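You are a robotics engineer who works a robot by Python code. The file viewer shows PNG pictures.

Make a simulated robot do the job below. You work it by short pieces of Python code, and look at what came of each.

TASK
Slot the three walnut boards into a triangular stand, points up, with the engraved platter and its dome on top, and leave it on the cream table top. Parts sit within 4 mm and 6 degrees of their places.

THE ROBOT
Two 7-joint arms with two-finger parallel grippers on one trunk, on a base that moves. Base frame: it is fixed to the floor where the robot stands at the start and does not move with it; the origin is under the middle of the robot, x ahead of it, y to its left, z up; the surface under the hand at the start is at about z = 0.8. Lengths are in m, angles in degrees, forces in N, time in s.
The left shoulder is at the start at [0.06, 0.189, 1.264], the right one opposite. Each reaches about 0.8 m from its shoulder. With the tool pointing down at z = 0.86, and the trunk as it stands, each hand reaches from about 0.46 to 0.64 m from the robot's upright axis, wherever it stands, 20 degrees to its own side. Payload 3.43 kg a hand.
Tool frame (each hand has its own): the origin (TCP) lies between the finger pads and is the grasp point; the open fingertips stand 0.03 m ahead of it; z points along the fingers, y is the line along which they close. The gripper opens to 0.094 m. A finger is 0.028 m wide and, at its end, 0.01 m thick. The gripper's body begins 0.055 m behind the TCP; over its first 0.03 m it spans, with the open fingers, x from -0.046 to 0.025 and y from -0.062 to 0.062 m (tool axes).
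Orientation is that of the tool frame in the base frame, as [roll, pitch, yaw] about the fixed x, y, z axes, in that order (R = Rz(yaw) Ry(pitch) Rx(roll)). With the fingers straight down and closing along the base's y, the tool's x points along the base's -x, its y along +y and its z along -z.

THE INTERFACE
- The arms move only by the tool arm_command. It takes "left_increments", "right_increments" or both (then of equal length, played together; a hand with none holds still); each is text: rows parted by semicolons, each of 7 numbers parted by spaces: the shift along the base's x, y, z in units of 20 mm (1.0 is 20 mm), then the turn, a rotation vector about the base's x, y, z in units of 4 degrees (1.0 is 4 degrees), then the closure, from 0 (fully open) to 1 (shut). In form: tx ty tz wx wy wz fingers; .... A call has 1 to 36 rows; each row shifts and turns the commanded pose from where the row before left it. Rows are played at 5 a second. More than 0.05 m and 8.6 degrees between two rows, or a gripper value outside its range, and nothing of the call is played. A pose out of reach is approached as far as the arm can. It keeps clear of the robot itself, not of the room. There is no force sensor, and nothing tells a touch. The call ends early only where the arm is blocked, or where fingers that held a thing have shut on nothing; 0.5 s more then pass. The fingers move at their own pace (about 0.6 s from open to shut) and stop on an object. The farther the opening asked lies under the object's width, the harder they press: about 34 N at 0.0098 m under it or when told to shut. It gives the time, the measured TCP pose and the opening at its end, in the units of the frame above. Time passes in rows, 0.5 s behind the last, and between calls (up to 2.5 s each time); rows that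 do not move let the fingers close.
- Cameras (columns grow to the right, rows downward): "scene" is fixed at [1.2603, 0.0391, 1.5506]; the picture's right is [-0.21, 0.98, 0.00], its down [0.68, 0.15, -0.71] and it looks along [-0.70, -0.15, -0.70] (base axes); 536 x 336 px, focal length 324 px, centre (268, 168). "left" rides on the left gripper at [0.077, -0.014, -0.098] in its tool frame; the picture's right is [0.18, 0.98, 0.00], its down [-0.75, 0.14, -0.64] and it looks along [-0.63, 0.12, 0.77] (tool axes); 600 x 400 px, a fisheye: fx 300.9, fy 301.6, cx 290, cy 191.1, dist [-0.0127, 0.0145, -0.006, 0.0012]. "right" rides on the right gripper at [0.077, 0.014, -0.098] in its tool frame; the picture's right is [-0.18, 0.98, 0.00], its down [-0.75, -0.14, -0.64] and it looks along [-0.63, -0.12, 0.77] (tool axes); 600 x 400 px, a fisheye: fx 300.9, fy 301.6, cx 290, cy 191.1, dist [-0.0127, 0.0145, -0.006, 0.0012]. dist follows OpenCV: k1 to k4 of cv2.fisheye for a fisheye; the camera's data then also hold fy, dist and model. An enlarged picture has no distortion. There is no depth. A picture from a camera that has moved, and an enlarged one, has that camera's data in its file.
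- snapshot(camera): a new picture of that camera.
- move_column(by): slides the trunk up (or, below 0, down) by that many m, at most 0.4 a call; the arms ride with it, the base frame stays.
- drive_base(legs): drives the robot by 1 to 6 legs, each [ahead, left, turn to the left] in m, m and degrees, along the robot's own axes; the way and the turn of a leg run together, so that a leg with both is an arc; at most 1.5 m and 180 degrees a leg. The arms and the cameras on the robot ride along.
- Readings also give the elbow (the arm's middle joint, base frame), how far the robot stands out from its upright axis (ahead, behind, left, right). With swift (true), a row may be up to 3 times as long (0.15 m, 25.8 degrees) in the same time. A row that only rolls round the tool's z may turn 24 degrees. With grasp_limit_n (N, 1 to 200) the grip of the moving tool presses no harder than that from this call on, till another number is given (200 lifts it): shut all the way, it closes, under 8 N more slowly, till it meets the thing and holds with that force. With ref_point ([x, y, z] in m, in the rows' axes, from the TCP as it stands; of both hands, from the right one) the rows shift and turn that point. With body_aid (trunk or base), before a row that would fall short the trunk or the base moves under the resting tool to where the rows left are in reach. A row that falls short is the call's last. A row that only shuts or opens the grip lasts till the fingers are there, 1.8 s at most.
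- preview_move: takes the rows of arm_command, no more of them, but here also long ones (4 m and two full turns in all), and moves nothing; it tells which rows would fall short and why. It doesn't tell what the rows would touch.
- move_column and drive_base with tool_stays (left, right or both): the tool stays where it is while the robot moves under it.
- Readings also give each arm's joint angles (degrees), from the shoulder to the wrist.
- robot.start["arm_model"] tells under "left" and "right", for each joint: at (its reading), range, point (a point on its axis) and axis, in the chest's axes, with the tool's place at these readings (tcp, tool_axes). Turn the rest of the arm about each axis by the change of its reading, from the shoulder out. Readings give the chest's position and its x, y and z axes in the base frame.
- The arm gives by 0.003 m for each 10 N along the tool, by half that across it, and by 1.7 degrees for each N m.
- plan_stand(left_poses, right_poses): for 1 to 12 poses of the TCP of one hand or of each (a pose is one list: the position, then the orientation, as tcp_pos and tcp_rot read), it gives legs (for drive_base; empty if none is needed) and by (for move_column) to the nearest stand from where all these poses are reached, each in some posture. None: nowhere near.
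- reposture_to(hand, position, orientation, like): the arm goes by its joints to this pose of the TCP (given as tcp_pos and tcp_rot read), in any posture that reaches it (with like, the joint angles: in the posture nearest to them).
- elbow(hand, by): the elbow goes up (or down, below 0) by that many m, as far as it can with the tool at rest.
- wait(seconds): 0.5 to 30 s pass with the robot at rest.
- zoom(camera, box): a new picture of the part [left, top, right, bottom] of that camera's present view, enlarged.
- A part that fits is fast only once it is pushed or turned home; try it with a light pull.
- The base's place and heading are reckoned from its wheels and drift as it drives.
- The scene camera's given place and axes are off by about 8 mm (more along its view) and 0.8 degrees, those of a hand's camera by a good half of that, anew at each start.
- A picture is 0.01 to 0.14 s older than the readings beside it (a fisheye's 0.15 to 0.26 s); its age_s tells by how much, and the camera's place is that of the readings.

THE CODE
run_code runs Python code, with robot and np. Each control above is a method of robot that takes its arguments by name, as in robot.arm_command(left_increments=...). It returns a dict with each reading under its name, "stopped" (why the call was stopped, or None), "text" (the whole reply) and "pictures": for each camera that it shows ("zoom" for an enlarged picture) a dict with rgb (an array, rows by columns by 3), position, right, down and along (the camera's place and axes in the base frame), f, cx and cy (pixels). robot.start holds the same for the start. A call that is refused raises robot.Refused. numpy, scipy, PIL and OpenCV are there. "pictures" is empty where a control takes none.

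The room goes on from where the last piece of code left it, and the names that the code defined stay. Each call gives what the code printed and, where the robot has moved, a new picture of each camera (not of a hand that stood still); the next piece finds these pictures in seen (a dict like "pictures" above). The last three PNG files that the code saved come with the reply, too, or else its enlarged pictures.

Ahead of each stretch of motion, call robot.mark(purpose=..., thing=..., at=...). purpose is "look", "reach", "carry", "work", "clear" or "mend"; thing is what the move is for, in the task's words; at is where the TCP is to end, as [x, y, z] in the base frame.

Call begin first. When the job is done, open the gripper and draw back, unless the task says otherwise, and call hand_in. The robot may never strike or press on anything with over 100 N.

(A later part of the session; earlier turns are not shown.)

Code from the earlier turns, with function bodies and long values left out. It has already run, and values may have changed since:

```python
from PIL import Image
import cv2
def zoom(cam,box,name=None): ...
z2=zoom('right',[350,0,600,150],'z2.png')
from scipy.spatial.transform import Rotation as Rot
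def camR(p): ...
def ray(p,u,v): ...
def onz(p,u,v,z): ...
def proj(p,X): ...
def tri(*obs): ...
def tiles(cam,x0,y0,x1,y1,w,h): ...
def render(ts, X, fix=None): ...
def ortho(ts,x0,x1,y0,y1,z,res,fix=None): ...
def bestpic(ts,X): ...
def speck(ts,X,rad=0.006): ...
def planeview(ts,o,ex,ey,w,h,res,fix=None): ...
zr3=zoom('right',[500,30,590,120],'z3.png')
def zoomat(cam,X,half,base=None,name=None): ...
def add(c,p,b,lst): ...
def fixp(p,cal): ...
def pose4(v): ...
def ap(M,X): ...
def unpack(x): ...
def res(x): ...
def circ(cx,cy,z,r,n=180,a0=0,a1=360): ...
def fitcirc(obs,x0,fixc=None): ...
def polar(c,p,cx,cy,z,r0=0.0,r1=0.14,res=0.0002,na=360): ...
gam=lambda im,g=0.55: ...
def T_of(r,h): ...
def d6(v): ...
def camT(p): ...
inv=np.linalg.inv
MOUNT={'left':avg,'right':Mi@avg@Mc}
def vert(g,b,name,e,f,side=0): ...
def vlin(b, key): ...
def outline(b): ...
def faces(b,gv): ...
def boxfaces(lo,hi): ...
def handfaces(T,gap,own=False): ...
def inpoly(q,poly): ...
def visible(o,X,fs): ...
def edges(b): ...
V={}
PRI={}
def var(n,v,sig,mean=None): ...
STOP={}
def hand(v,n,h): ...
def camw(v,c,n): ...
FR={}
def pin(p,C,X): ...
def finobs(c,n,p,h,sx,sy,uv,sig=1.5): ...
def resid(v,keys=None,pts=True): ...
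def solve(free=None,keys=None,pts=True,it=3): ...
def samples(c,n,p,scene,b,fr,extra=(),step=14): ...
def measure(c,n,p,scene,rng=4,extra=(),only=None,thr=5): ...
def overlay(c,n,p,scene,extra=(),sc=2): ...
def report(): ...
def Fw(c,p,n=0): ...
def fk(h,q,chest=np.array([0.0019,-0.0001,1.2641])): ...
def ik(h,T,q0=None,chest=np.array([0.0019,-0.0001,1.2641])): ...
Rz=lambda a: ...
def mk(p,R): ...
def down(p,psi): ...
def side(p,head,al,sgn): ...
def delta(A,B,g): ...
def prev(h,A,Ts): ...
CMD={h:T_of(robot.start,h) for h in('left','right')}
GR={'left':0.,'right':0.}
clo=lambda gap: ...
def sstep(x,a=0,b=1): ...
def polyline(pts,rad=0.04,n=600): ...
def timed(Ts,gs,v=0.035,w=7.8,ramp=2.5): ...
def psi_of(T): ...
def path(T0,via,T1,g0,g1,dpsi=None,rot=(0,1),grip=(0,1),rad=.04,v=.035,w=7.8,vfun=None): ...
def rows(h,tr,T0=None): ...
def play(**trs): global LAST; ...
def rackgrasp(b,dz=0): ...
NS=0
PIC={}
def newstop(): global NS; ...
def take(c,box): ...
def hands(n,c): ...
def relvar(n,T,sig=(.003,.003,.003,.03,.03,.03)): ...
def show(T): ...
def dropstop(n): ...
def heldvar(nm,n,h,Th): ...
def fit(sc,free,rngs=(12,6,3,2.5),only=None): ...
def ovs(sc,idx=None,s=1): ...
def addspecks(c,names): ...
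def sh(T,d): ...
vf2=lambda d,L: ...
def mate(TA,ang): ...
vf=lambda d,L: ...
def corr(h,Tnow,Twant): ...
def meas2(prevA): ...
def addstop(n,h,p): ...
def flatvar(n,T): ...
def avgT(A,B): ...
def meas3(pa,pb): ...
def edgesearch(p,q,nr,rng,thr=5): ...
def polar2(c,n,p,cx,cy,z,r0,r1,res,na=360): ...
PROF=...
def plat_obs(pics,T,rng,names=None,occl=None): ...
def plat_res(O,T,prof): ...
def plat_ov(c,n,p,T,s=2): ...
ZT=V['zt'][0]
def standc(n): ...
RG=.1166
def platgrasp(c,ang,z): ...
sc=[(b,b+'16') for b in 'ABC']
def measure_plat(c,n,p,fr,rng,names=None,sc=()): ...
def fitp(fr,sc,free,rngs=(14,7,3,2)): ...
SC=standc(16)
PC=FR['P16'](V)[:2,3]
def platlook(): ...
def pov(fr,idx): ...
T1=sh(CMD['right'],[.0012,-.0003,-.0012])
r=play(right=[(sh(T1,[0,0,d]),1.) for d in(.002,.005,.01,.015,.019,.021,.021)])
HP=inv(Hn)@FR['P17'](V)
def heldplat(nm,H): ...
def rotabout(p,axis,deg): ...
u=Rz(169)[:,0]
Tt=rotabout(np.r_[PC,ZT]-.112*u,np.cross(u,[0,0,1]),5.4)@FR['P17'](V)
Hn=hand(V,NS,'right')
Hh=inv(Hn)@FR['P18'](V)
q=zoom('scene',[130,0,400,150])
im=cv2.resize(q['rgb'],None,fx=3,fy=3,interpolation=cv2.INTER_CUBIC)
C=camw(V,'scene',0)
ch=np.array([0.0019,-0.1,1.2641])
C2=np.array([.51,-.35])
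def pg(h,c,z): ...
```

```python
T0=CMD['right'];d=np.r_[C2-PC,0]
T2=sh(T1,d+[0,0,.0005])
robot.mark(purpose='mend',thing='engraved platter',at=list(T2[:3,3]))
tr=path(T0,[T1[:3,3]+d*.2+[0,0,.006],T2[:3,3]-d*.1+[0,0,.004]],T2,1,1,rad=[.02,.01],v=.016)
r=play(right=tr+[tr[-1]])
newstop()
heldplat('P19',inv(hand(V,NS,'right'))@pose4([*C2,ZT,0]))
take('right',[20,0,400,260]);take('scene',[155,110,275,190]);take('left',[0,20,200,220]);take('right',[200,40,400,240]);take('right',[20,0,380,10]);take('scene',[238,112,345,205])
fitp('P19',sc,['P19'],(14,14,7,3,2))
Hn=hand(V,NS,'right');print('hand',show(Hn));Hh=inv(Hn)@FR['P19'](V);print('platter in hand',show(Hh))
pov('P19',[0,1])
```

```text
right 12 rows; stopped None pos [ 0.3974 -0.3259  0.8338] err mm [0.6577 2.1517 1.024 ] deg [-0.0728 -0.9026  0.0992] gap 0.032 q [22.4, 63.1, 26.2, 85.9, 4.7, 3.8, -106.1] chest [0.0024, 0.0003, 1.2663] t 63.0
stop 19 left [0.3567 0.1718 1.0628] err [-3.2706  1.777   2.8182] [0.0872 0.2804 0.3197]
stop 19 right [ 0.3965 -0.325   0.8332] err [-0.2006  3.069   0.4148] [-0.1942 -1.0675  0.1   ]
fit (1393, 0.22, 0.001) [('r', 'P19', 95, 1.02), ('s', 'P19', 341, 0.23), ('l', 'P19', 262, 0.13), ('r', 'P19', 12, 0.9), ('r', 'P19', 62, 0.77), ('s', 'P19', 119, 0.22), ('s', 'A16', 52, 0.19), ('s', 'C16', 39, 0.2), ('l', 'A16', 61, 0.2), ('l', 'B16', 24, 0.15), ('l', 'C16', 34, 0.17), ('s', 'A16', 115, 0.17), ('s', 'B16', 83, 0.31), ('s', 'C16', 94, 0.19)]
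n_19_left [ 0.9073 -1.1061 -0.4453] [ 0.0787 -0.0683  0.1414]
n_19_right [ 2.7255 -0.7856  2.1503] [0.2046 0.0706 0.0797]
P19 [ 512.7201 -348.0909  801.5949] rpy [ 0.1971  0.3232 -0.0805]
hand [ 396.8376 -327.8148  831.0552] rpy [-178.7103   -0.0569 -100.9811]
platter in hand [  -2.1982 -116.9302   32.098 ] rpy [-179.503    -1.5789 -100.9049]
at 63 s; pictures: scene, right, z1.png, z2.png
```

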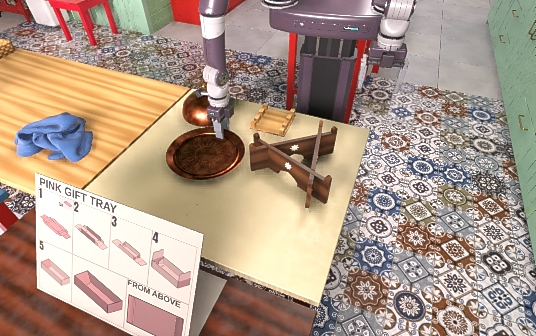

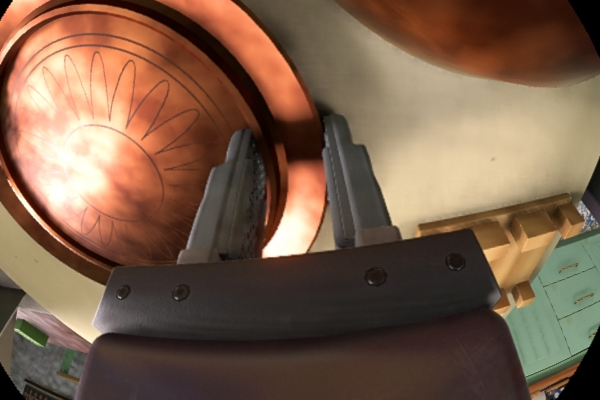

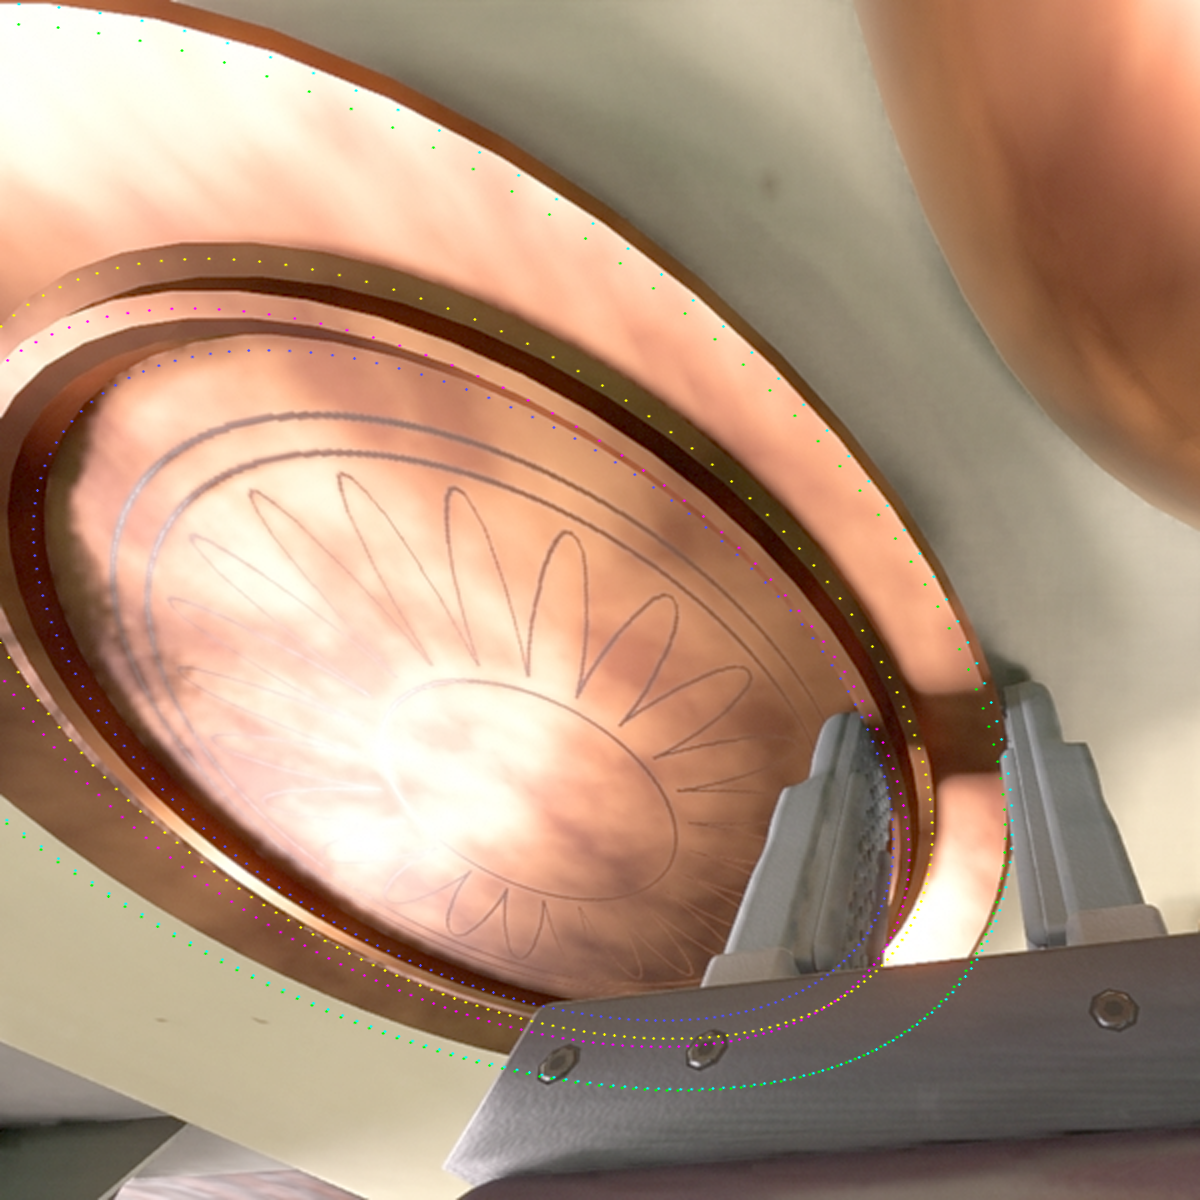

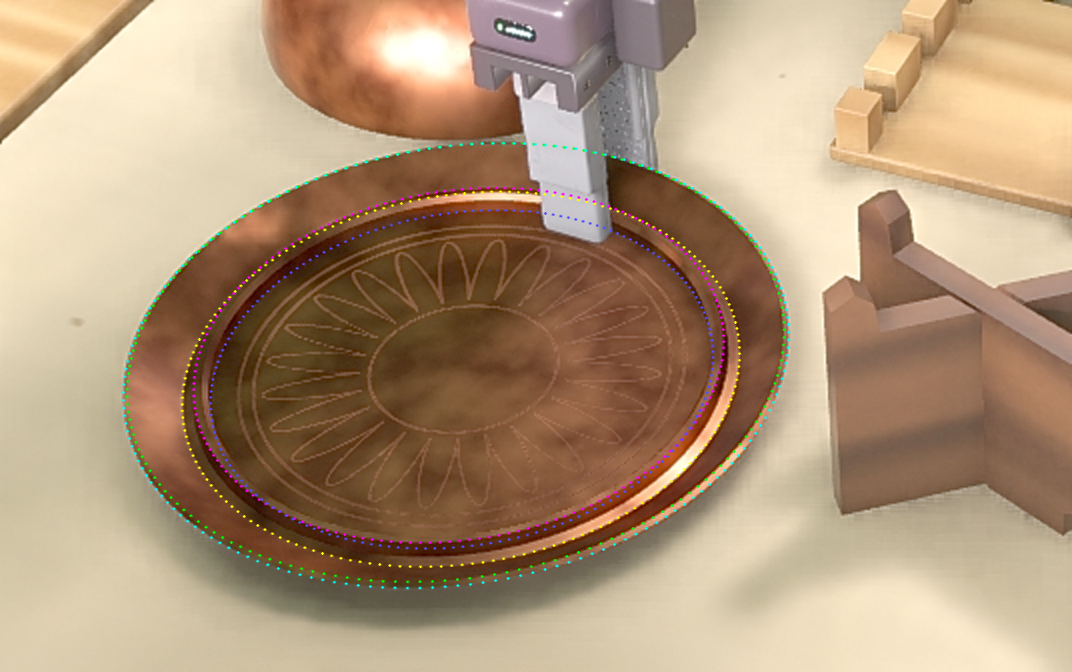

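```python
dropstop(19)
C2=np.array([.5112,-.3487])
GL,GRt=pg('left',C2,ZT+.033),pg('right',C2,ZT+.033)
robot.mark(purpose='mend',thing='engraved platter',at=list(CMD['right'][:3,3]))
r=play(right=[(CMD['right'],clo(.046))])
assert r['right_finger_gap']>.04
def both(a,b,extra=0):
    n=max(len(a),len(b))+extra;return dict(left=a+[a[-1]]*(n-len(a)),right=b+[b[-1]]*(n-len(b)))
trR=path(CMD['right'],[CMD['right'][:3,3]+[0,0,.045]],sh(GRt,[0,.1,.05]),clo(.046),clo(.048),dpsi=-52,rot=(.17,1),rad=[.025],v=.03)
trL=path(CMD['left'],[],sh(GL,[0,.1,.145]),0,clo(.048),dpsi=31,v=.036)
robot.mark(purpose='reach',thing='engraved platter',at=list(GL[:3,3]))
r=play(**both(trL,trR))
assert r['stopped'] is None
r0=r
r=robot.drive_base(legs=[[0,-.1,0]]);LAST=r;print(r['text'])
for h in CMD: CMD[h]=T_of(r,h)
newstop()
```

```text
right 1 rows; stopped None pos [ 0.3966 -0.3257  0.8336] err mm [-0.1423  2.3517  0.824 ] deg [0.1171 0.0793 0.2001] gap 0.0461 q [22.4, 63.6, 25.4, 85.7, 1.7, 5.3, -103.2] chest [0.0024, 0.0002, 1.2663] t 63.7
left 12 rows; stopped None pos [ 0.4491 -0.1473  0.9784] err mm [-2.0466  1.4543  0.424 ] deg [-0.1373  0.0341  0.1001] gap 0.0491 q [-40.9, 65.1, 2.2, 70.6, 0.2, 41.8, 71.8] chest [0.0035, -0.0014, 1.2667] t 66.6
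right 12 rows; stopped None pos [ 0.5637 -0.3511  0.8837] err mm [-0.4353  1.4914  0.724 ] deg [-0.0892 -0.0452 -0.3   ] gap 0.0461 q [17.8, 81.2, 4.8, 51.8, -0.1, 41.9, -44.6] chest [0.0035, -0.0014, 1.2667] t 66.6
clock: 68.4
left_tcp_pos: [0.4486, -0.2485, 0.9792]
left_tcp_rot: [-179.7, -0.1, -148.8]
left_finger_gap: 0.0491
left_joint angles: [-40.9, 65.0, 2.3, 70.8, 0.3, 41.6, 71.7]
left_elbow: [0.2912, -0.1114, 1.365]
right_tcp_pos: [0.5631, -0.4522, 0.8829]
right_tcp_rot: [-179.9, 0.0, -153.2]
right_finger_gap: 0.0461
right_joint angles: [17.7, 81.3, 4.8, 51.8, -0.1, 41.9, -44.5]
right_elbow: [0.3619, -0.3854, 1.2681]
trunk travel left (down, up): [-0.839, 0.151]
robot x, y, heading: [-0.0029, -0.1028, -0.1]
stands out: [0.613, 0.23, 0.28, 0.404]
chest position: [0.0031, -0.1031, 1.2653]
chest axes: [[1.0, 0.0, -0.0024], [0.0, 1.0, 0.0012], [0.0024, -0.0012, 1.0]]
stop 20 left [ 0.4478 -0.248   0.9784] err [-0.7502  0.4978 -0.7888] [ 0.0518  0.1918 -0.1655]
stop 20 right [ 0.5613 -0.4513  0.8829] err [-1.7774  0.8856  0.0281] [-0.1368  0.0144  0.1082]
at 68 s; pictures: scene, right, left
```

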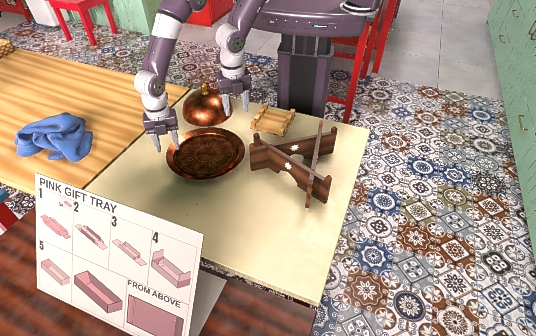

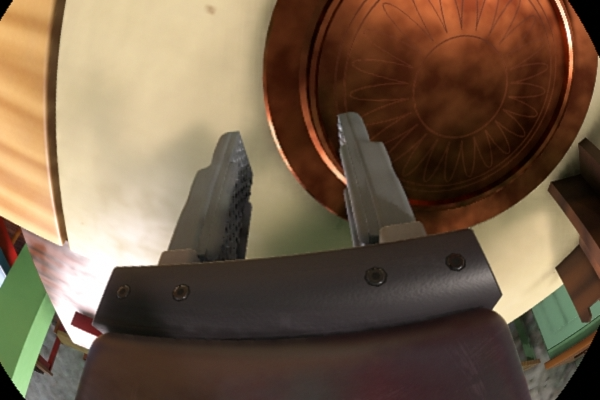

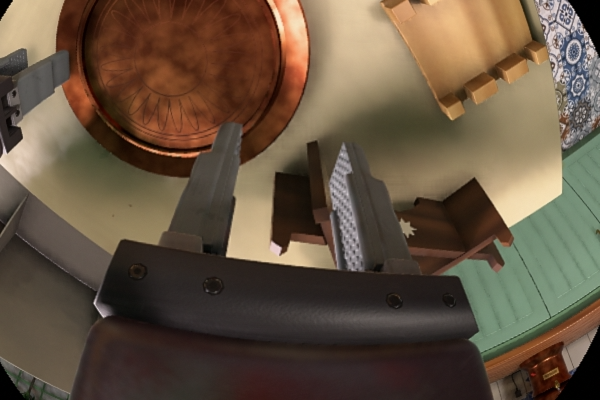

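```python
for h in CMD: PRI[f'n_20_{h}'][1][:]=[.004]*3+[.005]*3
flatvar('P20',pose4([*C2,ZT,0]))
take('right',[260,0,580,240]);take('scene',[135,110,255,190]);take('left',[50,0,320,180]);take('left',[265,130,520,280]);take('scene',[238,112,345,205])
fitp('P20',sc,['P20'],(14,14,7,3,2))
C2=FR['P20'](V)[:2,3]
for h in CMD:
    Hn=hand(V,NS,h);print(h,show(Hn));print('   want',show(pg(h,C2,ZT+.033)))
pov('P20',[0,1,2])
pl={h:[CMD[h],pg(h,C2,.83),pg(h,C2,.97),pg(h,(C2+SC[:2])/2,.97),pg(h,SC,.97),pg(h,SC,.92)] for h in CMD}
print(robot.preview_move(**{h+'_increments':';'.join(delta(a,b,.5) for a,b in zip(pl[h],pl[h][1:])) for h in CMD})['text'])
```

```text
fit (1538, 0.17, 0.003) [('r', 'P20', 215, 0.18), ('s', 'P20', 347, 0.16), ('l', 'P20', 232, 0.22), ('s', 'P20', 130, 0.17), ('r', 'A16', 29, 0.2), ('r', 'C16', 35, 0.25), ('s', 'A16', 32, 0.23), ('s', 'C16', 12, 0.36), ('l', 'A16', 22, 0.27), ('l', 'C16', 15, 0.17), ('l', 'A16', 91, 0.17), ('l', 'B16', 56, 0.16), ('l', 'C16', 32, 0.17), ('s', 'A16', 114, 0.16), ('s', 'B16', 83, 0.28), ('s', 'C16', 93, 0.19)]
n_20_left [ 1.3027 -3.7583 -0.1413] [-0.1409 -0.1002  0.0726]
n_20_right [ 0.2926 -3.7391  0.7765] [-0.1433 -0.2214  0.1131]
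P20 [ 511.6926 -348.7443  799.976 ] rpy [0.     0.     1.8083]
left [ 448.6715 -251.8934  978.5682] rpy [-179.9842   -0.1371 -149.0376]
   want [ 451.6391 -248.7985  832.976 ] rpy [ 180.    0. -149.]
right [ 562.7543 -454.7841  882.166 ] rpy [-179.9278    0.147  -153.2044]
   want [ 564.6279 -452.6356  832.976 ] rpy [ 180.    0. -153.]
every row is in reach
at 68 s; pictures: scene, z1.png, z2.png, z3.png
```

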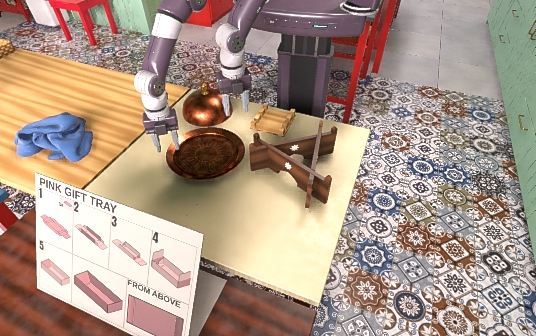

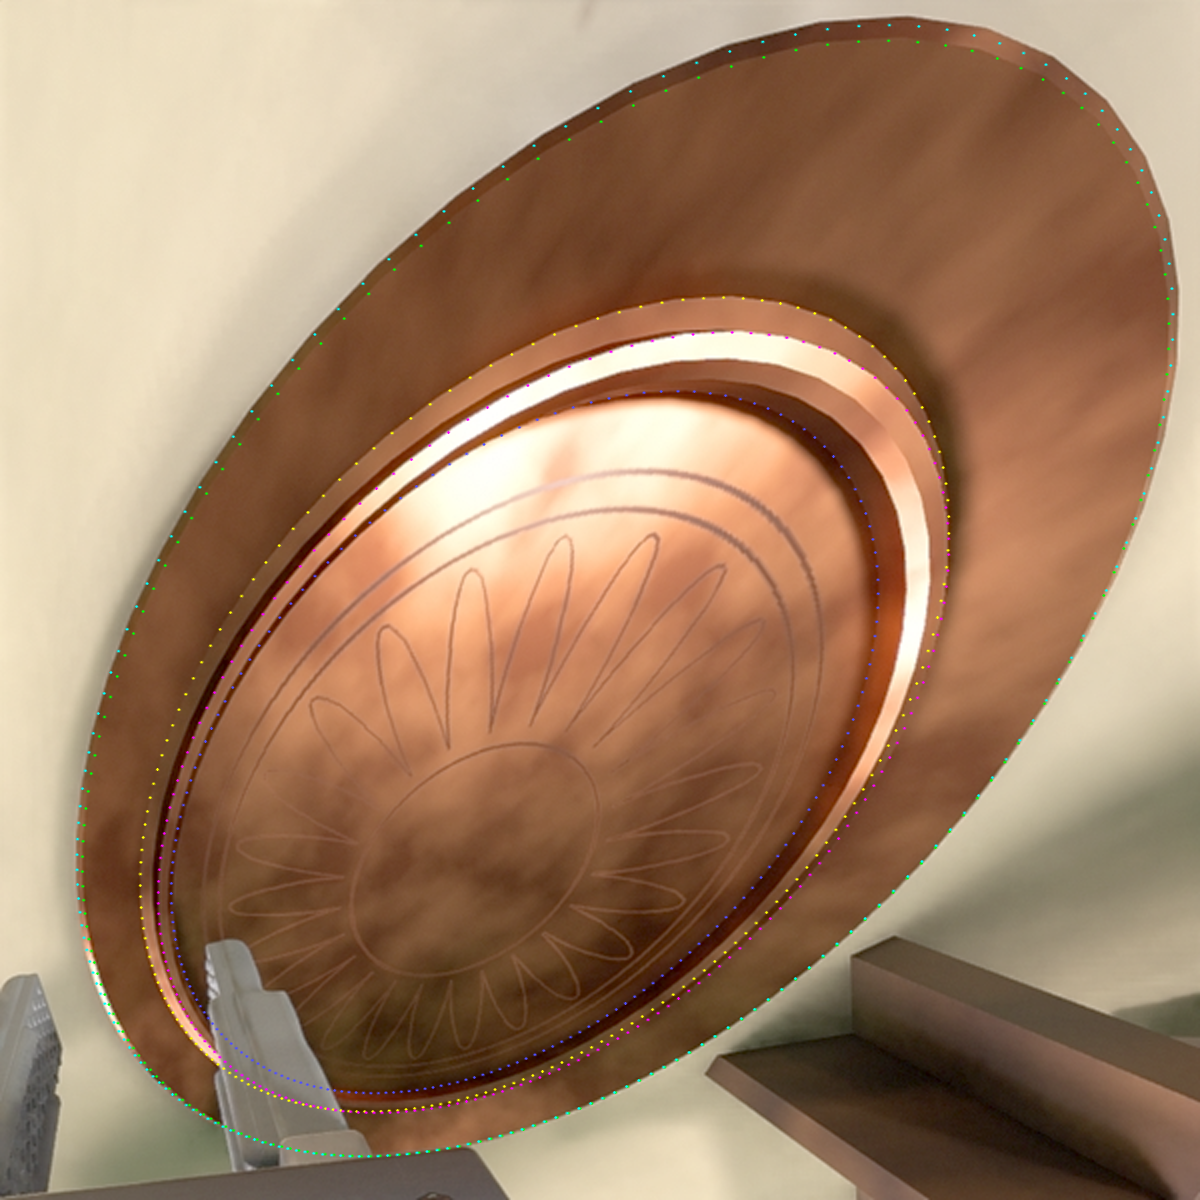

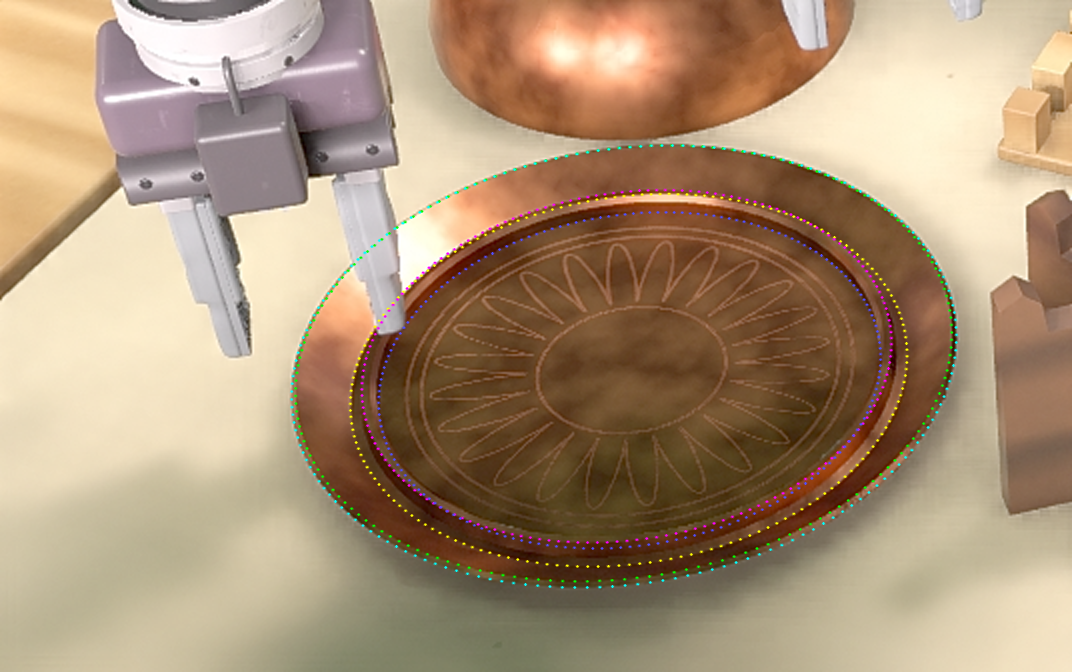

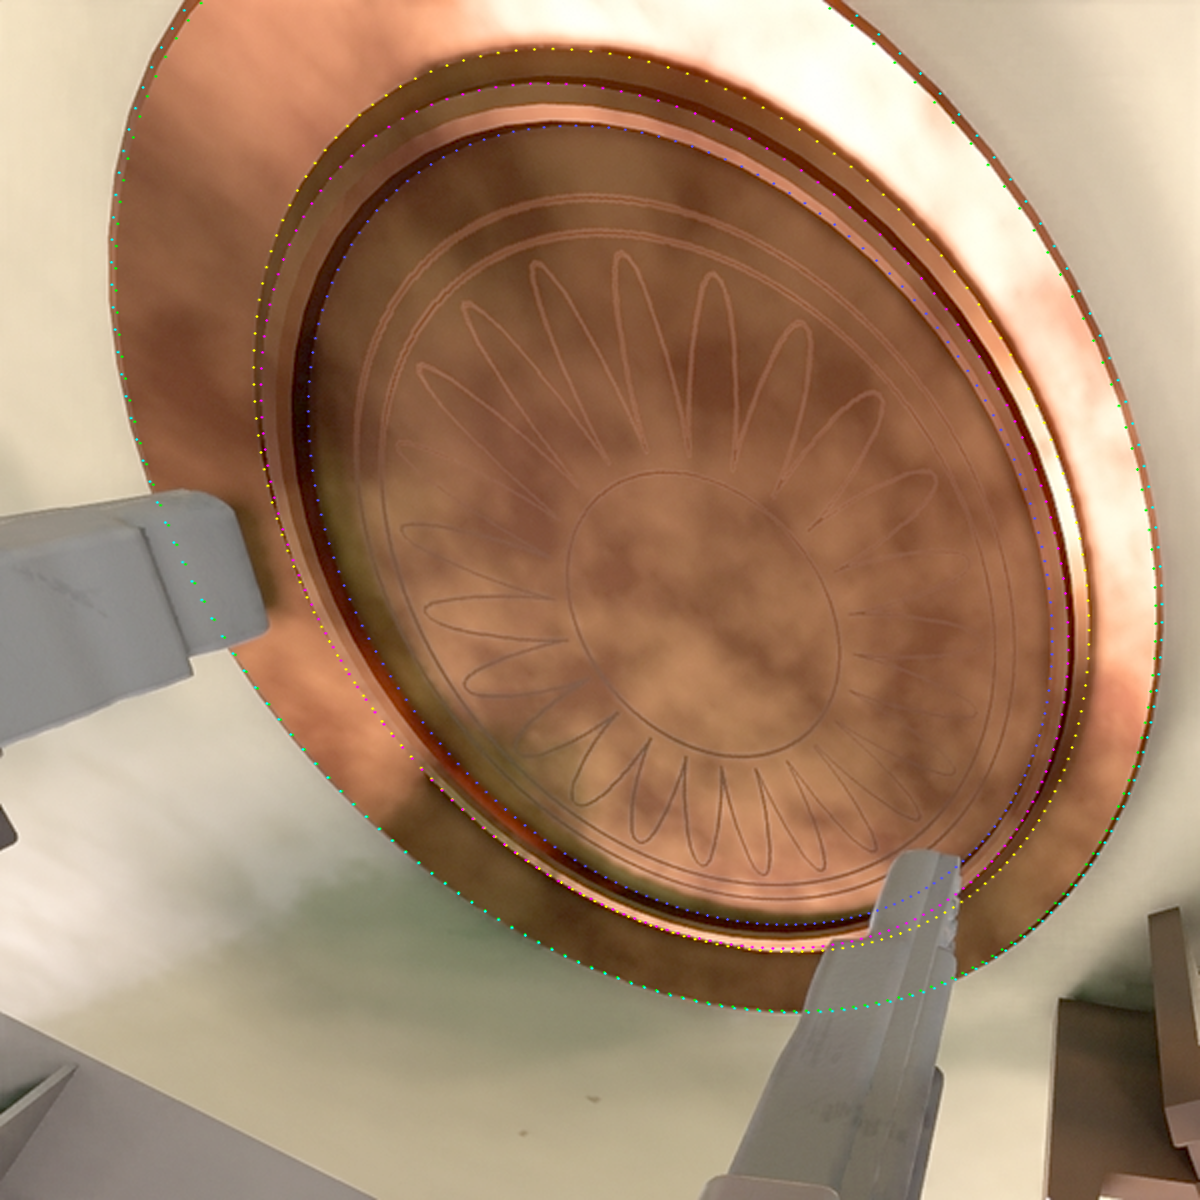

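```python
DRIFT=np.array([.0012,-.0035,0])
def addstop(n,h,p):
    STOP[n,h]=sh(camT(p)@inv(MOUNT[h]),DRIFT);var(f'n_{n}_{h}',np.zeros(6),[.0015]*3+[np.radians(.2)]*3)
tt={}
for h in CMD:
    T=sh(CMD[h],pg(h,C2,ZT+.033)[:3,3]-hand(V,NS,h)[:3,3])
    tt[h]=path(CMD[h],[T[:3,3]+[0,0,.025]],T,GR[h],GR[h],rad=[.01],vfun=lambda d,L:np.minimum(.032,.005+.3*(L-d)))
robot.mark(purpose='reach',thing='engraved platter',at=list(tt['left'][-1][0][:3,3]))
r=play(**both(tt['left'],tt['right'],1))
newstop()
take('right',[270,0,590,280]);take('scene',[135,110,255,190]);take('left',[10,0,330,280]);take('scene',[238,112,345,205])
fitp('P20',sc,[],(20,14,14,7,3,2))
for h in CMD:
    Hn=hand(V,NS,h);print(h,show(Hn));print('   want',show(pg(h,C2,ZT+.033)),'\n   in hand',(inv(Hn)@FR['P20'](V))[:3,3]*1000)
pov('P20',[0,1,2])
```

```text
left 12 rows; stopped None pos [ 0.4503 -0.2461  0.8331] err mm [-1.2676 -0.6949 -0.5078] deg [ 0.0855  0.0518 -0.0002] gap 0.049 q [-40.4, 89.4, 1.9, 50.5, 0.2, 37.9, 71.3] chest [0.003, -0.1034, 1.2653] t 70.8
right 12 rows; stopped None pos [ 0.565  -0.4496  0.8347] err mm [0.0264 0.4516 0.99  ] deg [ 0.0451 -0.0893  0.    ] gap 0.0461 q [17.5, 92.8, 2.0, 41.3, -0.1, 43.7, -44.3] chest [0.003, -0.1034, 1.2653] t 70.8
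stop 21 left [ 0.4524 -0.2496  0.8325] err [ 0.8218 -4.1865 -1.0613] [ 0.0134  0.1224 -0.1885]
stop 21 right [ 0.5657 -0.4539  0.8334] err [ 0.7484 -3.8137 -0.2726] [-0.0582 -0.0464  0.1194]
fit (1069, 0.17, 0.004) [('r', 'P20', 127, 0.22), ('s', 'P20', 308, 0.0), ('l', 'P20', 145, 0.22), ('s', 'P20', 102, 0.0), ('r', 'A16', 31, 0.12), ('r', 'C16', 16, 0.15), ('s', 'A16', 33, 0.16), ('s', 'C16', 12, 0.34), ('l', 'C16', 4, 0.19), ('s', 'A16', 115, 0.14), ('s', 'B16', 83, 0.25), ('s', 'C16', 93, 0.17)]
n_21_left [-0.7038  2.9729 -0.6982] [-0.1327 -0.1148 -0.0084]
n_21_right [-1.0593  3.5132  0.1735] [-0.1039 -0.1137  0.0817]
left [ 451.4615 -246.6774  833.2306] rpy [-179.9074   -0.0831 -148.9796]
   want [ 451.6391 -248.7985  832.976 ] rpy [ 180.    0. -149.] 
   in hand [   0.9342 -118.4554   33.4474]
right [ 565.0763 -450.2536  833.2536] rpy [-179.9312    0.129  -153.1621]
   want [ 564.6279 -452.6356  832.976 ] rpy [ 180.    0. -153.] 
   in hand [  1.8802 114.7165  33.1357]
at 71 s; pictures: scene, right, left, z1.png, z2.png, z3.png
```

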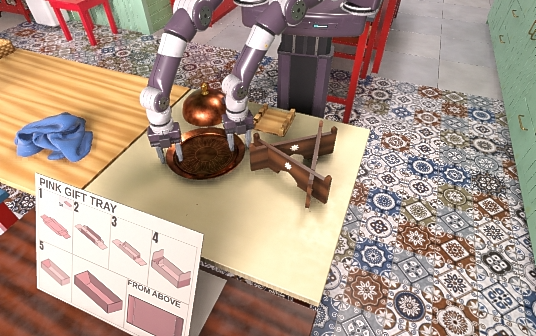

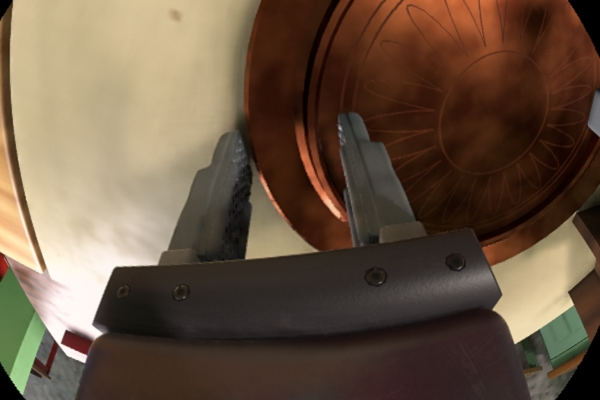

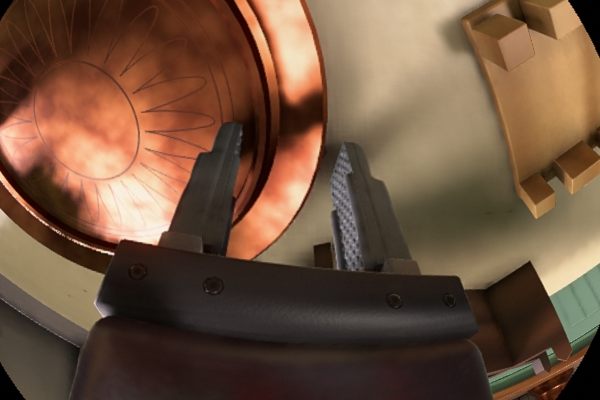

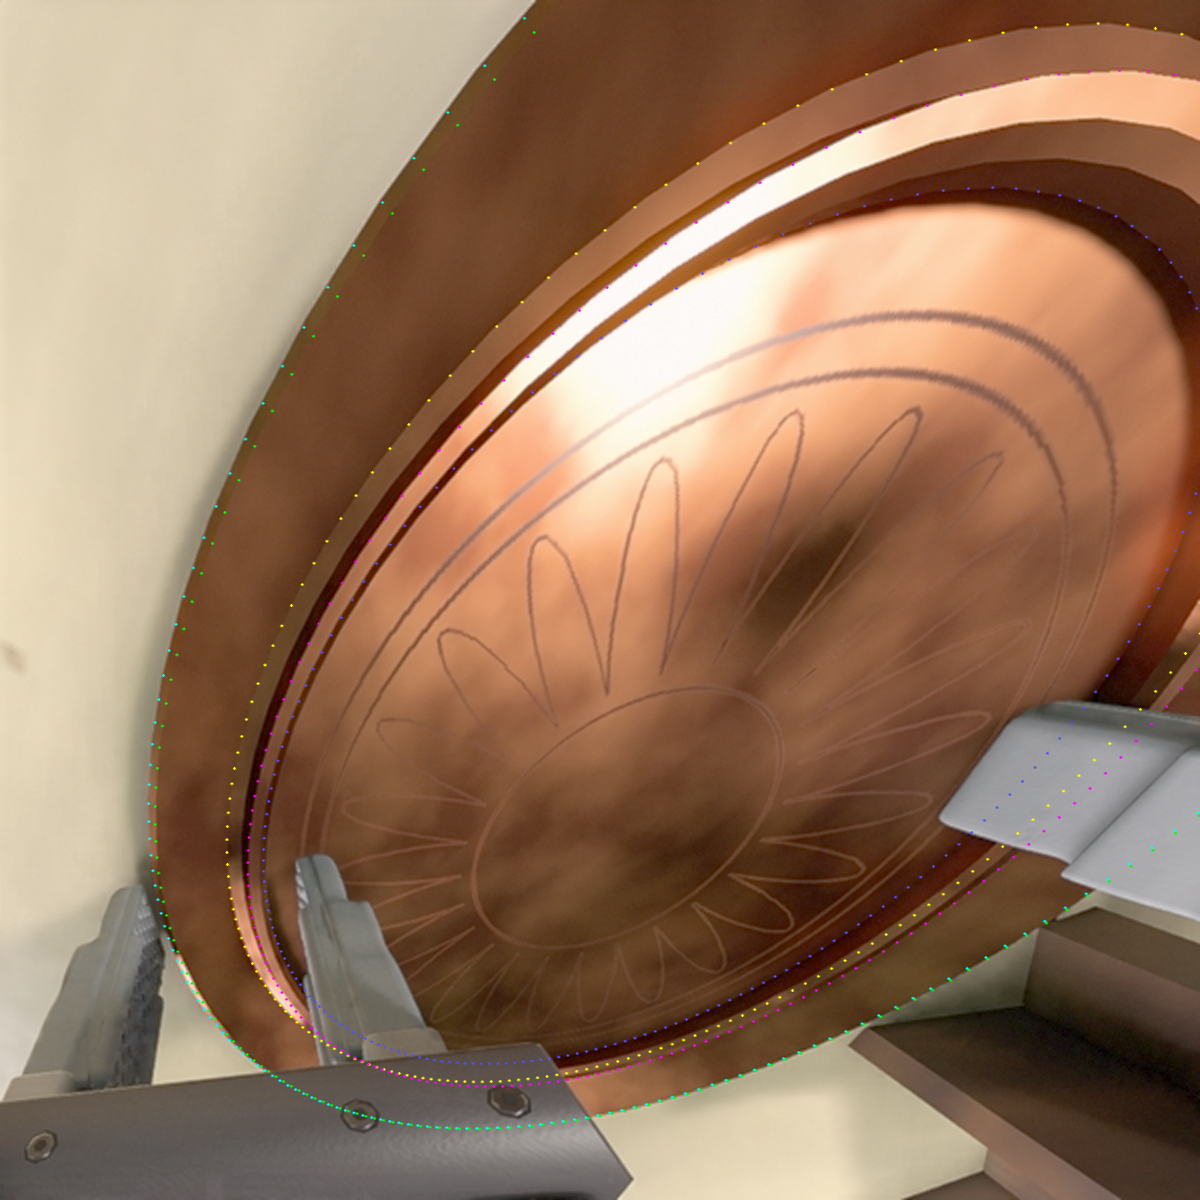

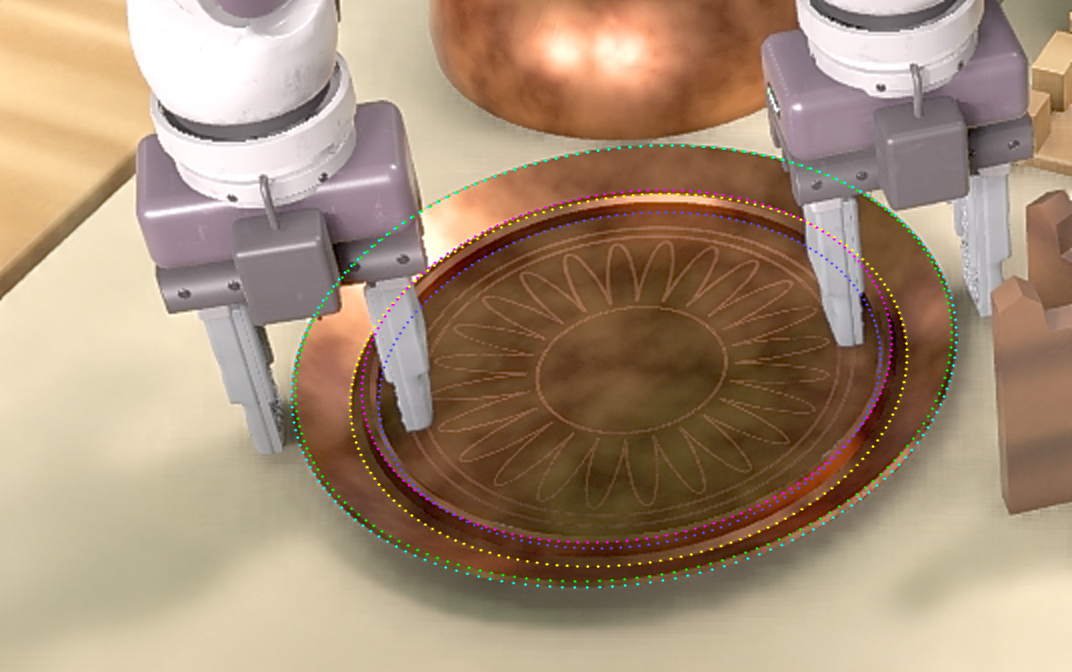

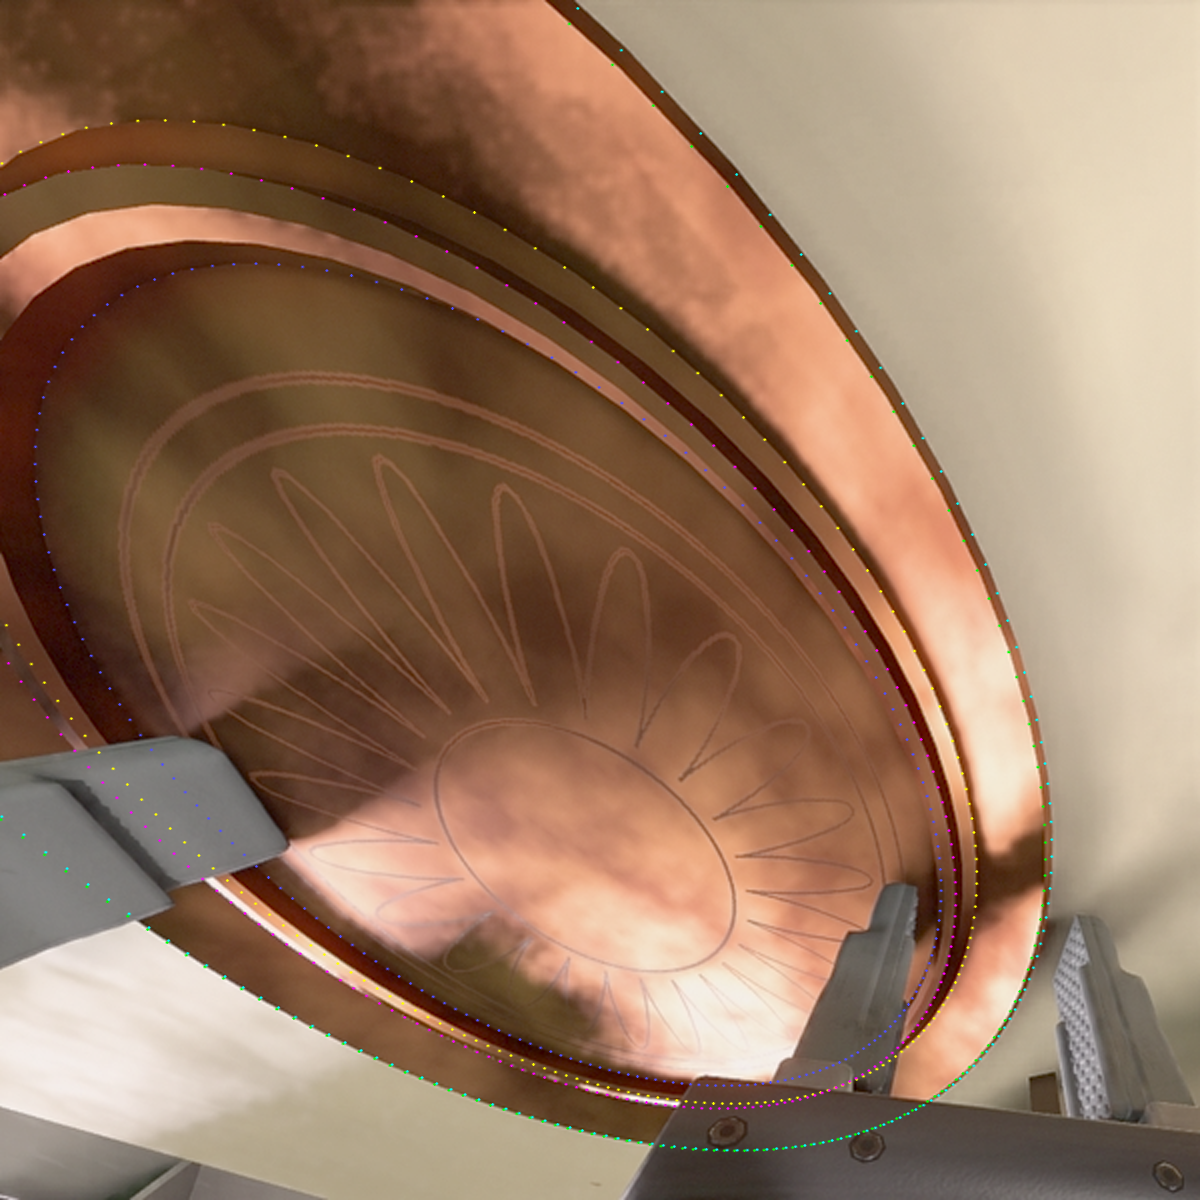

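```python
DRIFT=np.zeros(3)
B0={h:sh(CMD[h],[0,-.0018,0]) for h in CMD}
r=play(**{h:[(B0[h],clo(.039)),(B0[h],1.)] for h in CMD})
assert all(.029<r[h+'_finger_gap']<.036 for h in CMD)
robot.mark(purpose='carry',thing='engraved platter',at=list(pg('right',SC,ZT+.123)[:3,3]))
r=play(**{h:[(sh(B0[h],[0,0,d]),1.) for d in(.002,.007,.014,.022,.028,.03,.03)] for h in CMD})
def platmeas(T,box):
    newstop();nm=f'P{NS}';relvar(nm,T,(.005,.005,.01,.1,.1,1e-4))
    take('right',[270,0,590,280]);take('scene',box);take('left',[10,0,330,280]);take('scene',[238,112,345,205])
    fitp(nm,sc,[nm],(20,14,14,7,3,2))
    for h in CMD:
        Hn=hand(V,NS,h);print(h,show(Hn),'\n   in hand',show(inv(Hn)@FR[nm](V)))
    pov(nm,[0,1,2]);return FR[nm](V)
Pn=platmeas(pose4([*C2,ZT+.029,0]),[135,100,255,185])
```

```text
left 2 rows; stopped None pos [ 0.451  -0.2476  0.8336] err mm [-0.5676 -0.3949 -0.0078] deg [ 0.  -0.  -0.4] gap 0.0325 q [-40.6, 89.5, 1.8, 50.3, 0.3, 38.0, 71.1] chest [0.0032, -0.1036, 1.2653] t 71.8
right 2 rows; stopped None pos [ 0.5634 -0.4516  0.8328] err mm [-1.5736  0.2516 -0.91  ] deg [ 0.1798 -0.133   0.3002] gap 0.032 q [17.8, 92.9, 1.9, 41.1, 0.2, 43.9, -45.2] chest [0.0032, -0.1036, 1.2653] t 71.8
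left 7 rows; stopped None pos [ 0.4513 -0.248   0.8622] err mm [-0.2676 -0.7949 -1.4078] deg [-0.1714 -0.103  -0.3997] gap 0.0325 q [-40.5, 83.1, 3.3, 55.9, 0.3, 37.1, 71.0] chest [0.0042, -0.1031, 1.2673] t 73.3
right 7 rows; stopped None pos [ 0.5647 -0.4518  0.8628] err mm [-0.2736  0.0516 -0.91  ] deg [0.4455 0.227  0.4   ] gap 0.0315 q [17.8, 86.1, 3.7, 46.8, 0.3, 43.4, -45.2] chest [0.0042, -0.1031, 1.2673] t 73.3
stop 22 left [ 0.451  -0.2462  0.8623] err [-0.6088  1.0067 -1.297 ] [-0.1004 -0.0424 -0.3954]
stop 22 right [ 0.5655 -0.4516  0.8623] err [ 0.5709  0.28   -1.3746] [0.3408 0.2971 0.3573]
fit (939, 0.32, 0.002) [('r', 'P22', 74, 1.23), ('s', 'P22', 294, 0.44), ('l', 'P22', 95, 0.78), ('s', 'P22', 95, 0.34), ('r', 'A16', 19, 0.08), ('r', 'B16', 5, 0.11), ('r', 'C16', 13, 0.21), ('s', 'A16', 35, 0.14), ('s', 'C16', 18, 0.19), ('s', 'A16', 115, 0.14), ('s', 'B16', 83, 0.25), ('s', 'C16', 93, 0.18)]
n_22_left [ 0.4594 -3.9424  0.7309] [0.4531 0.2173 0.0113]
n_22_right [-0.5055 -0.9532  1.0418] [ 0.1581 -0.217  -0.2558]
P22 [ 511.3449 -345.336   831.4668] rpy [1.5498 1.0761 0.0146]
left [ 452.5846 -249.8251  861.609 ] rpy [-179.1389   -0.3325 -149.2093] 
   in hand [  -1.7602 -111.662    31.8142] rpy [-177.54     -1.2309 -149.2397]
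right [ 566.4248 -452.1844  861.287 ] rpy [ 179.8196    0.108  -152.5875] 
   in hand [ -0.2409 120.1149  30.1989] rpy [-178.6601   -1.0891 -152.5979]
at 73 s; pictures: scene, right, left, z1.png, z2.png, z3.png
```

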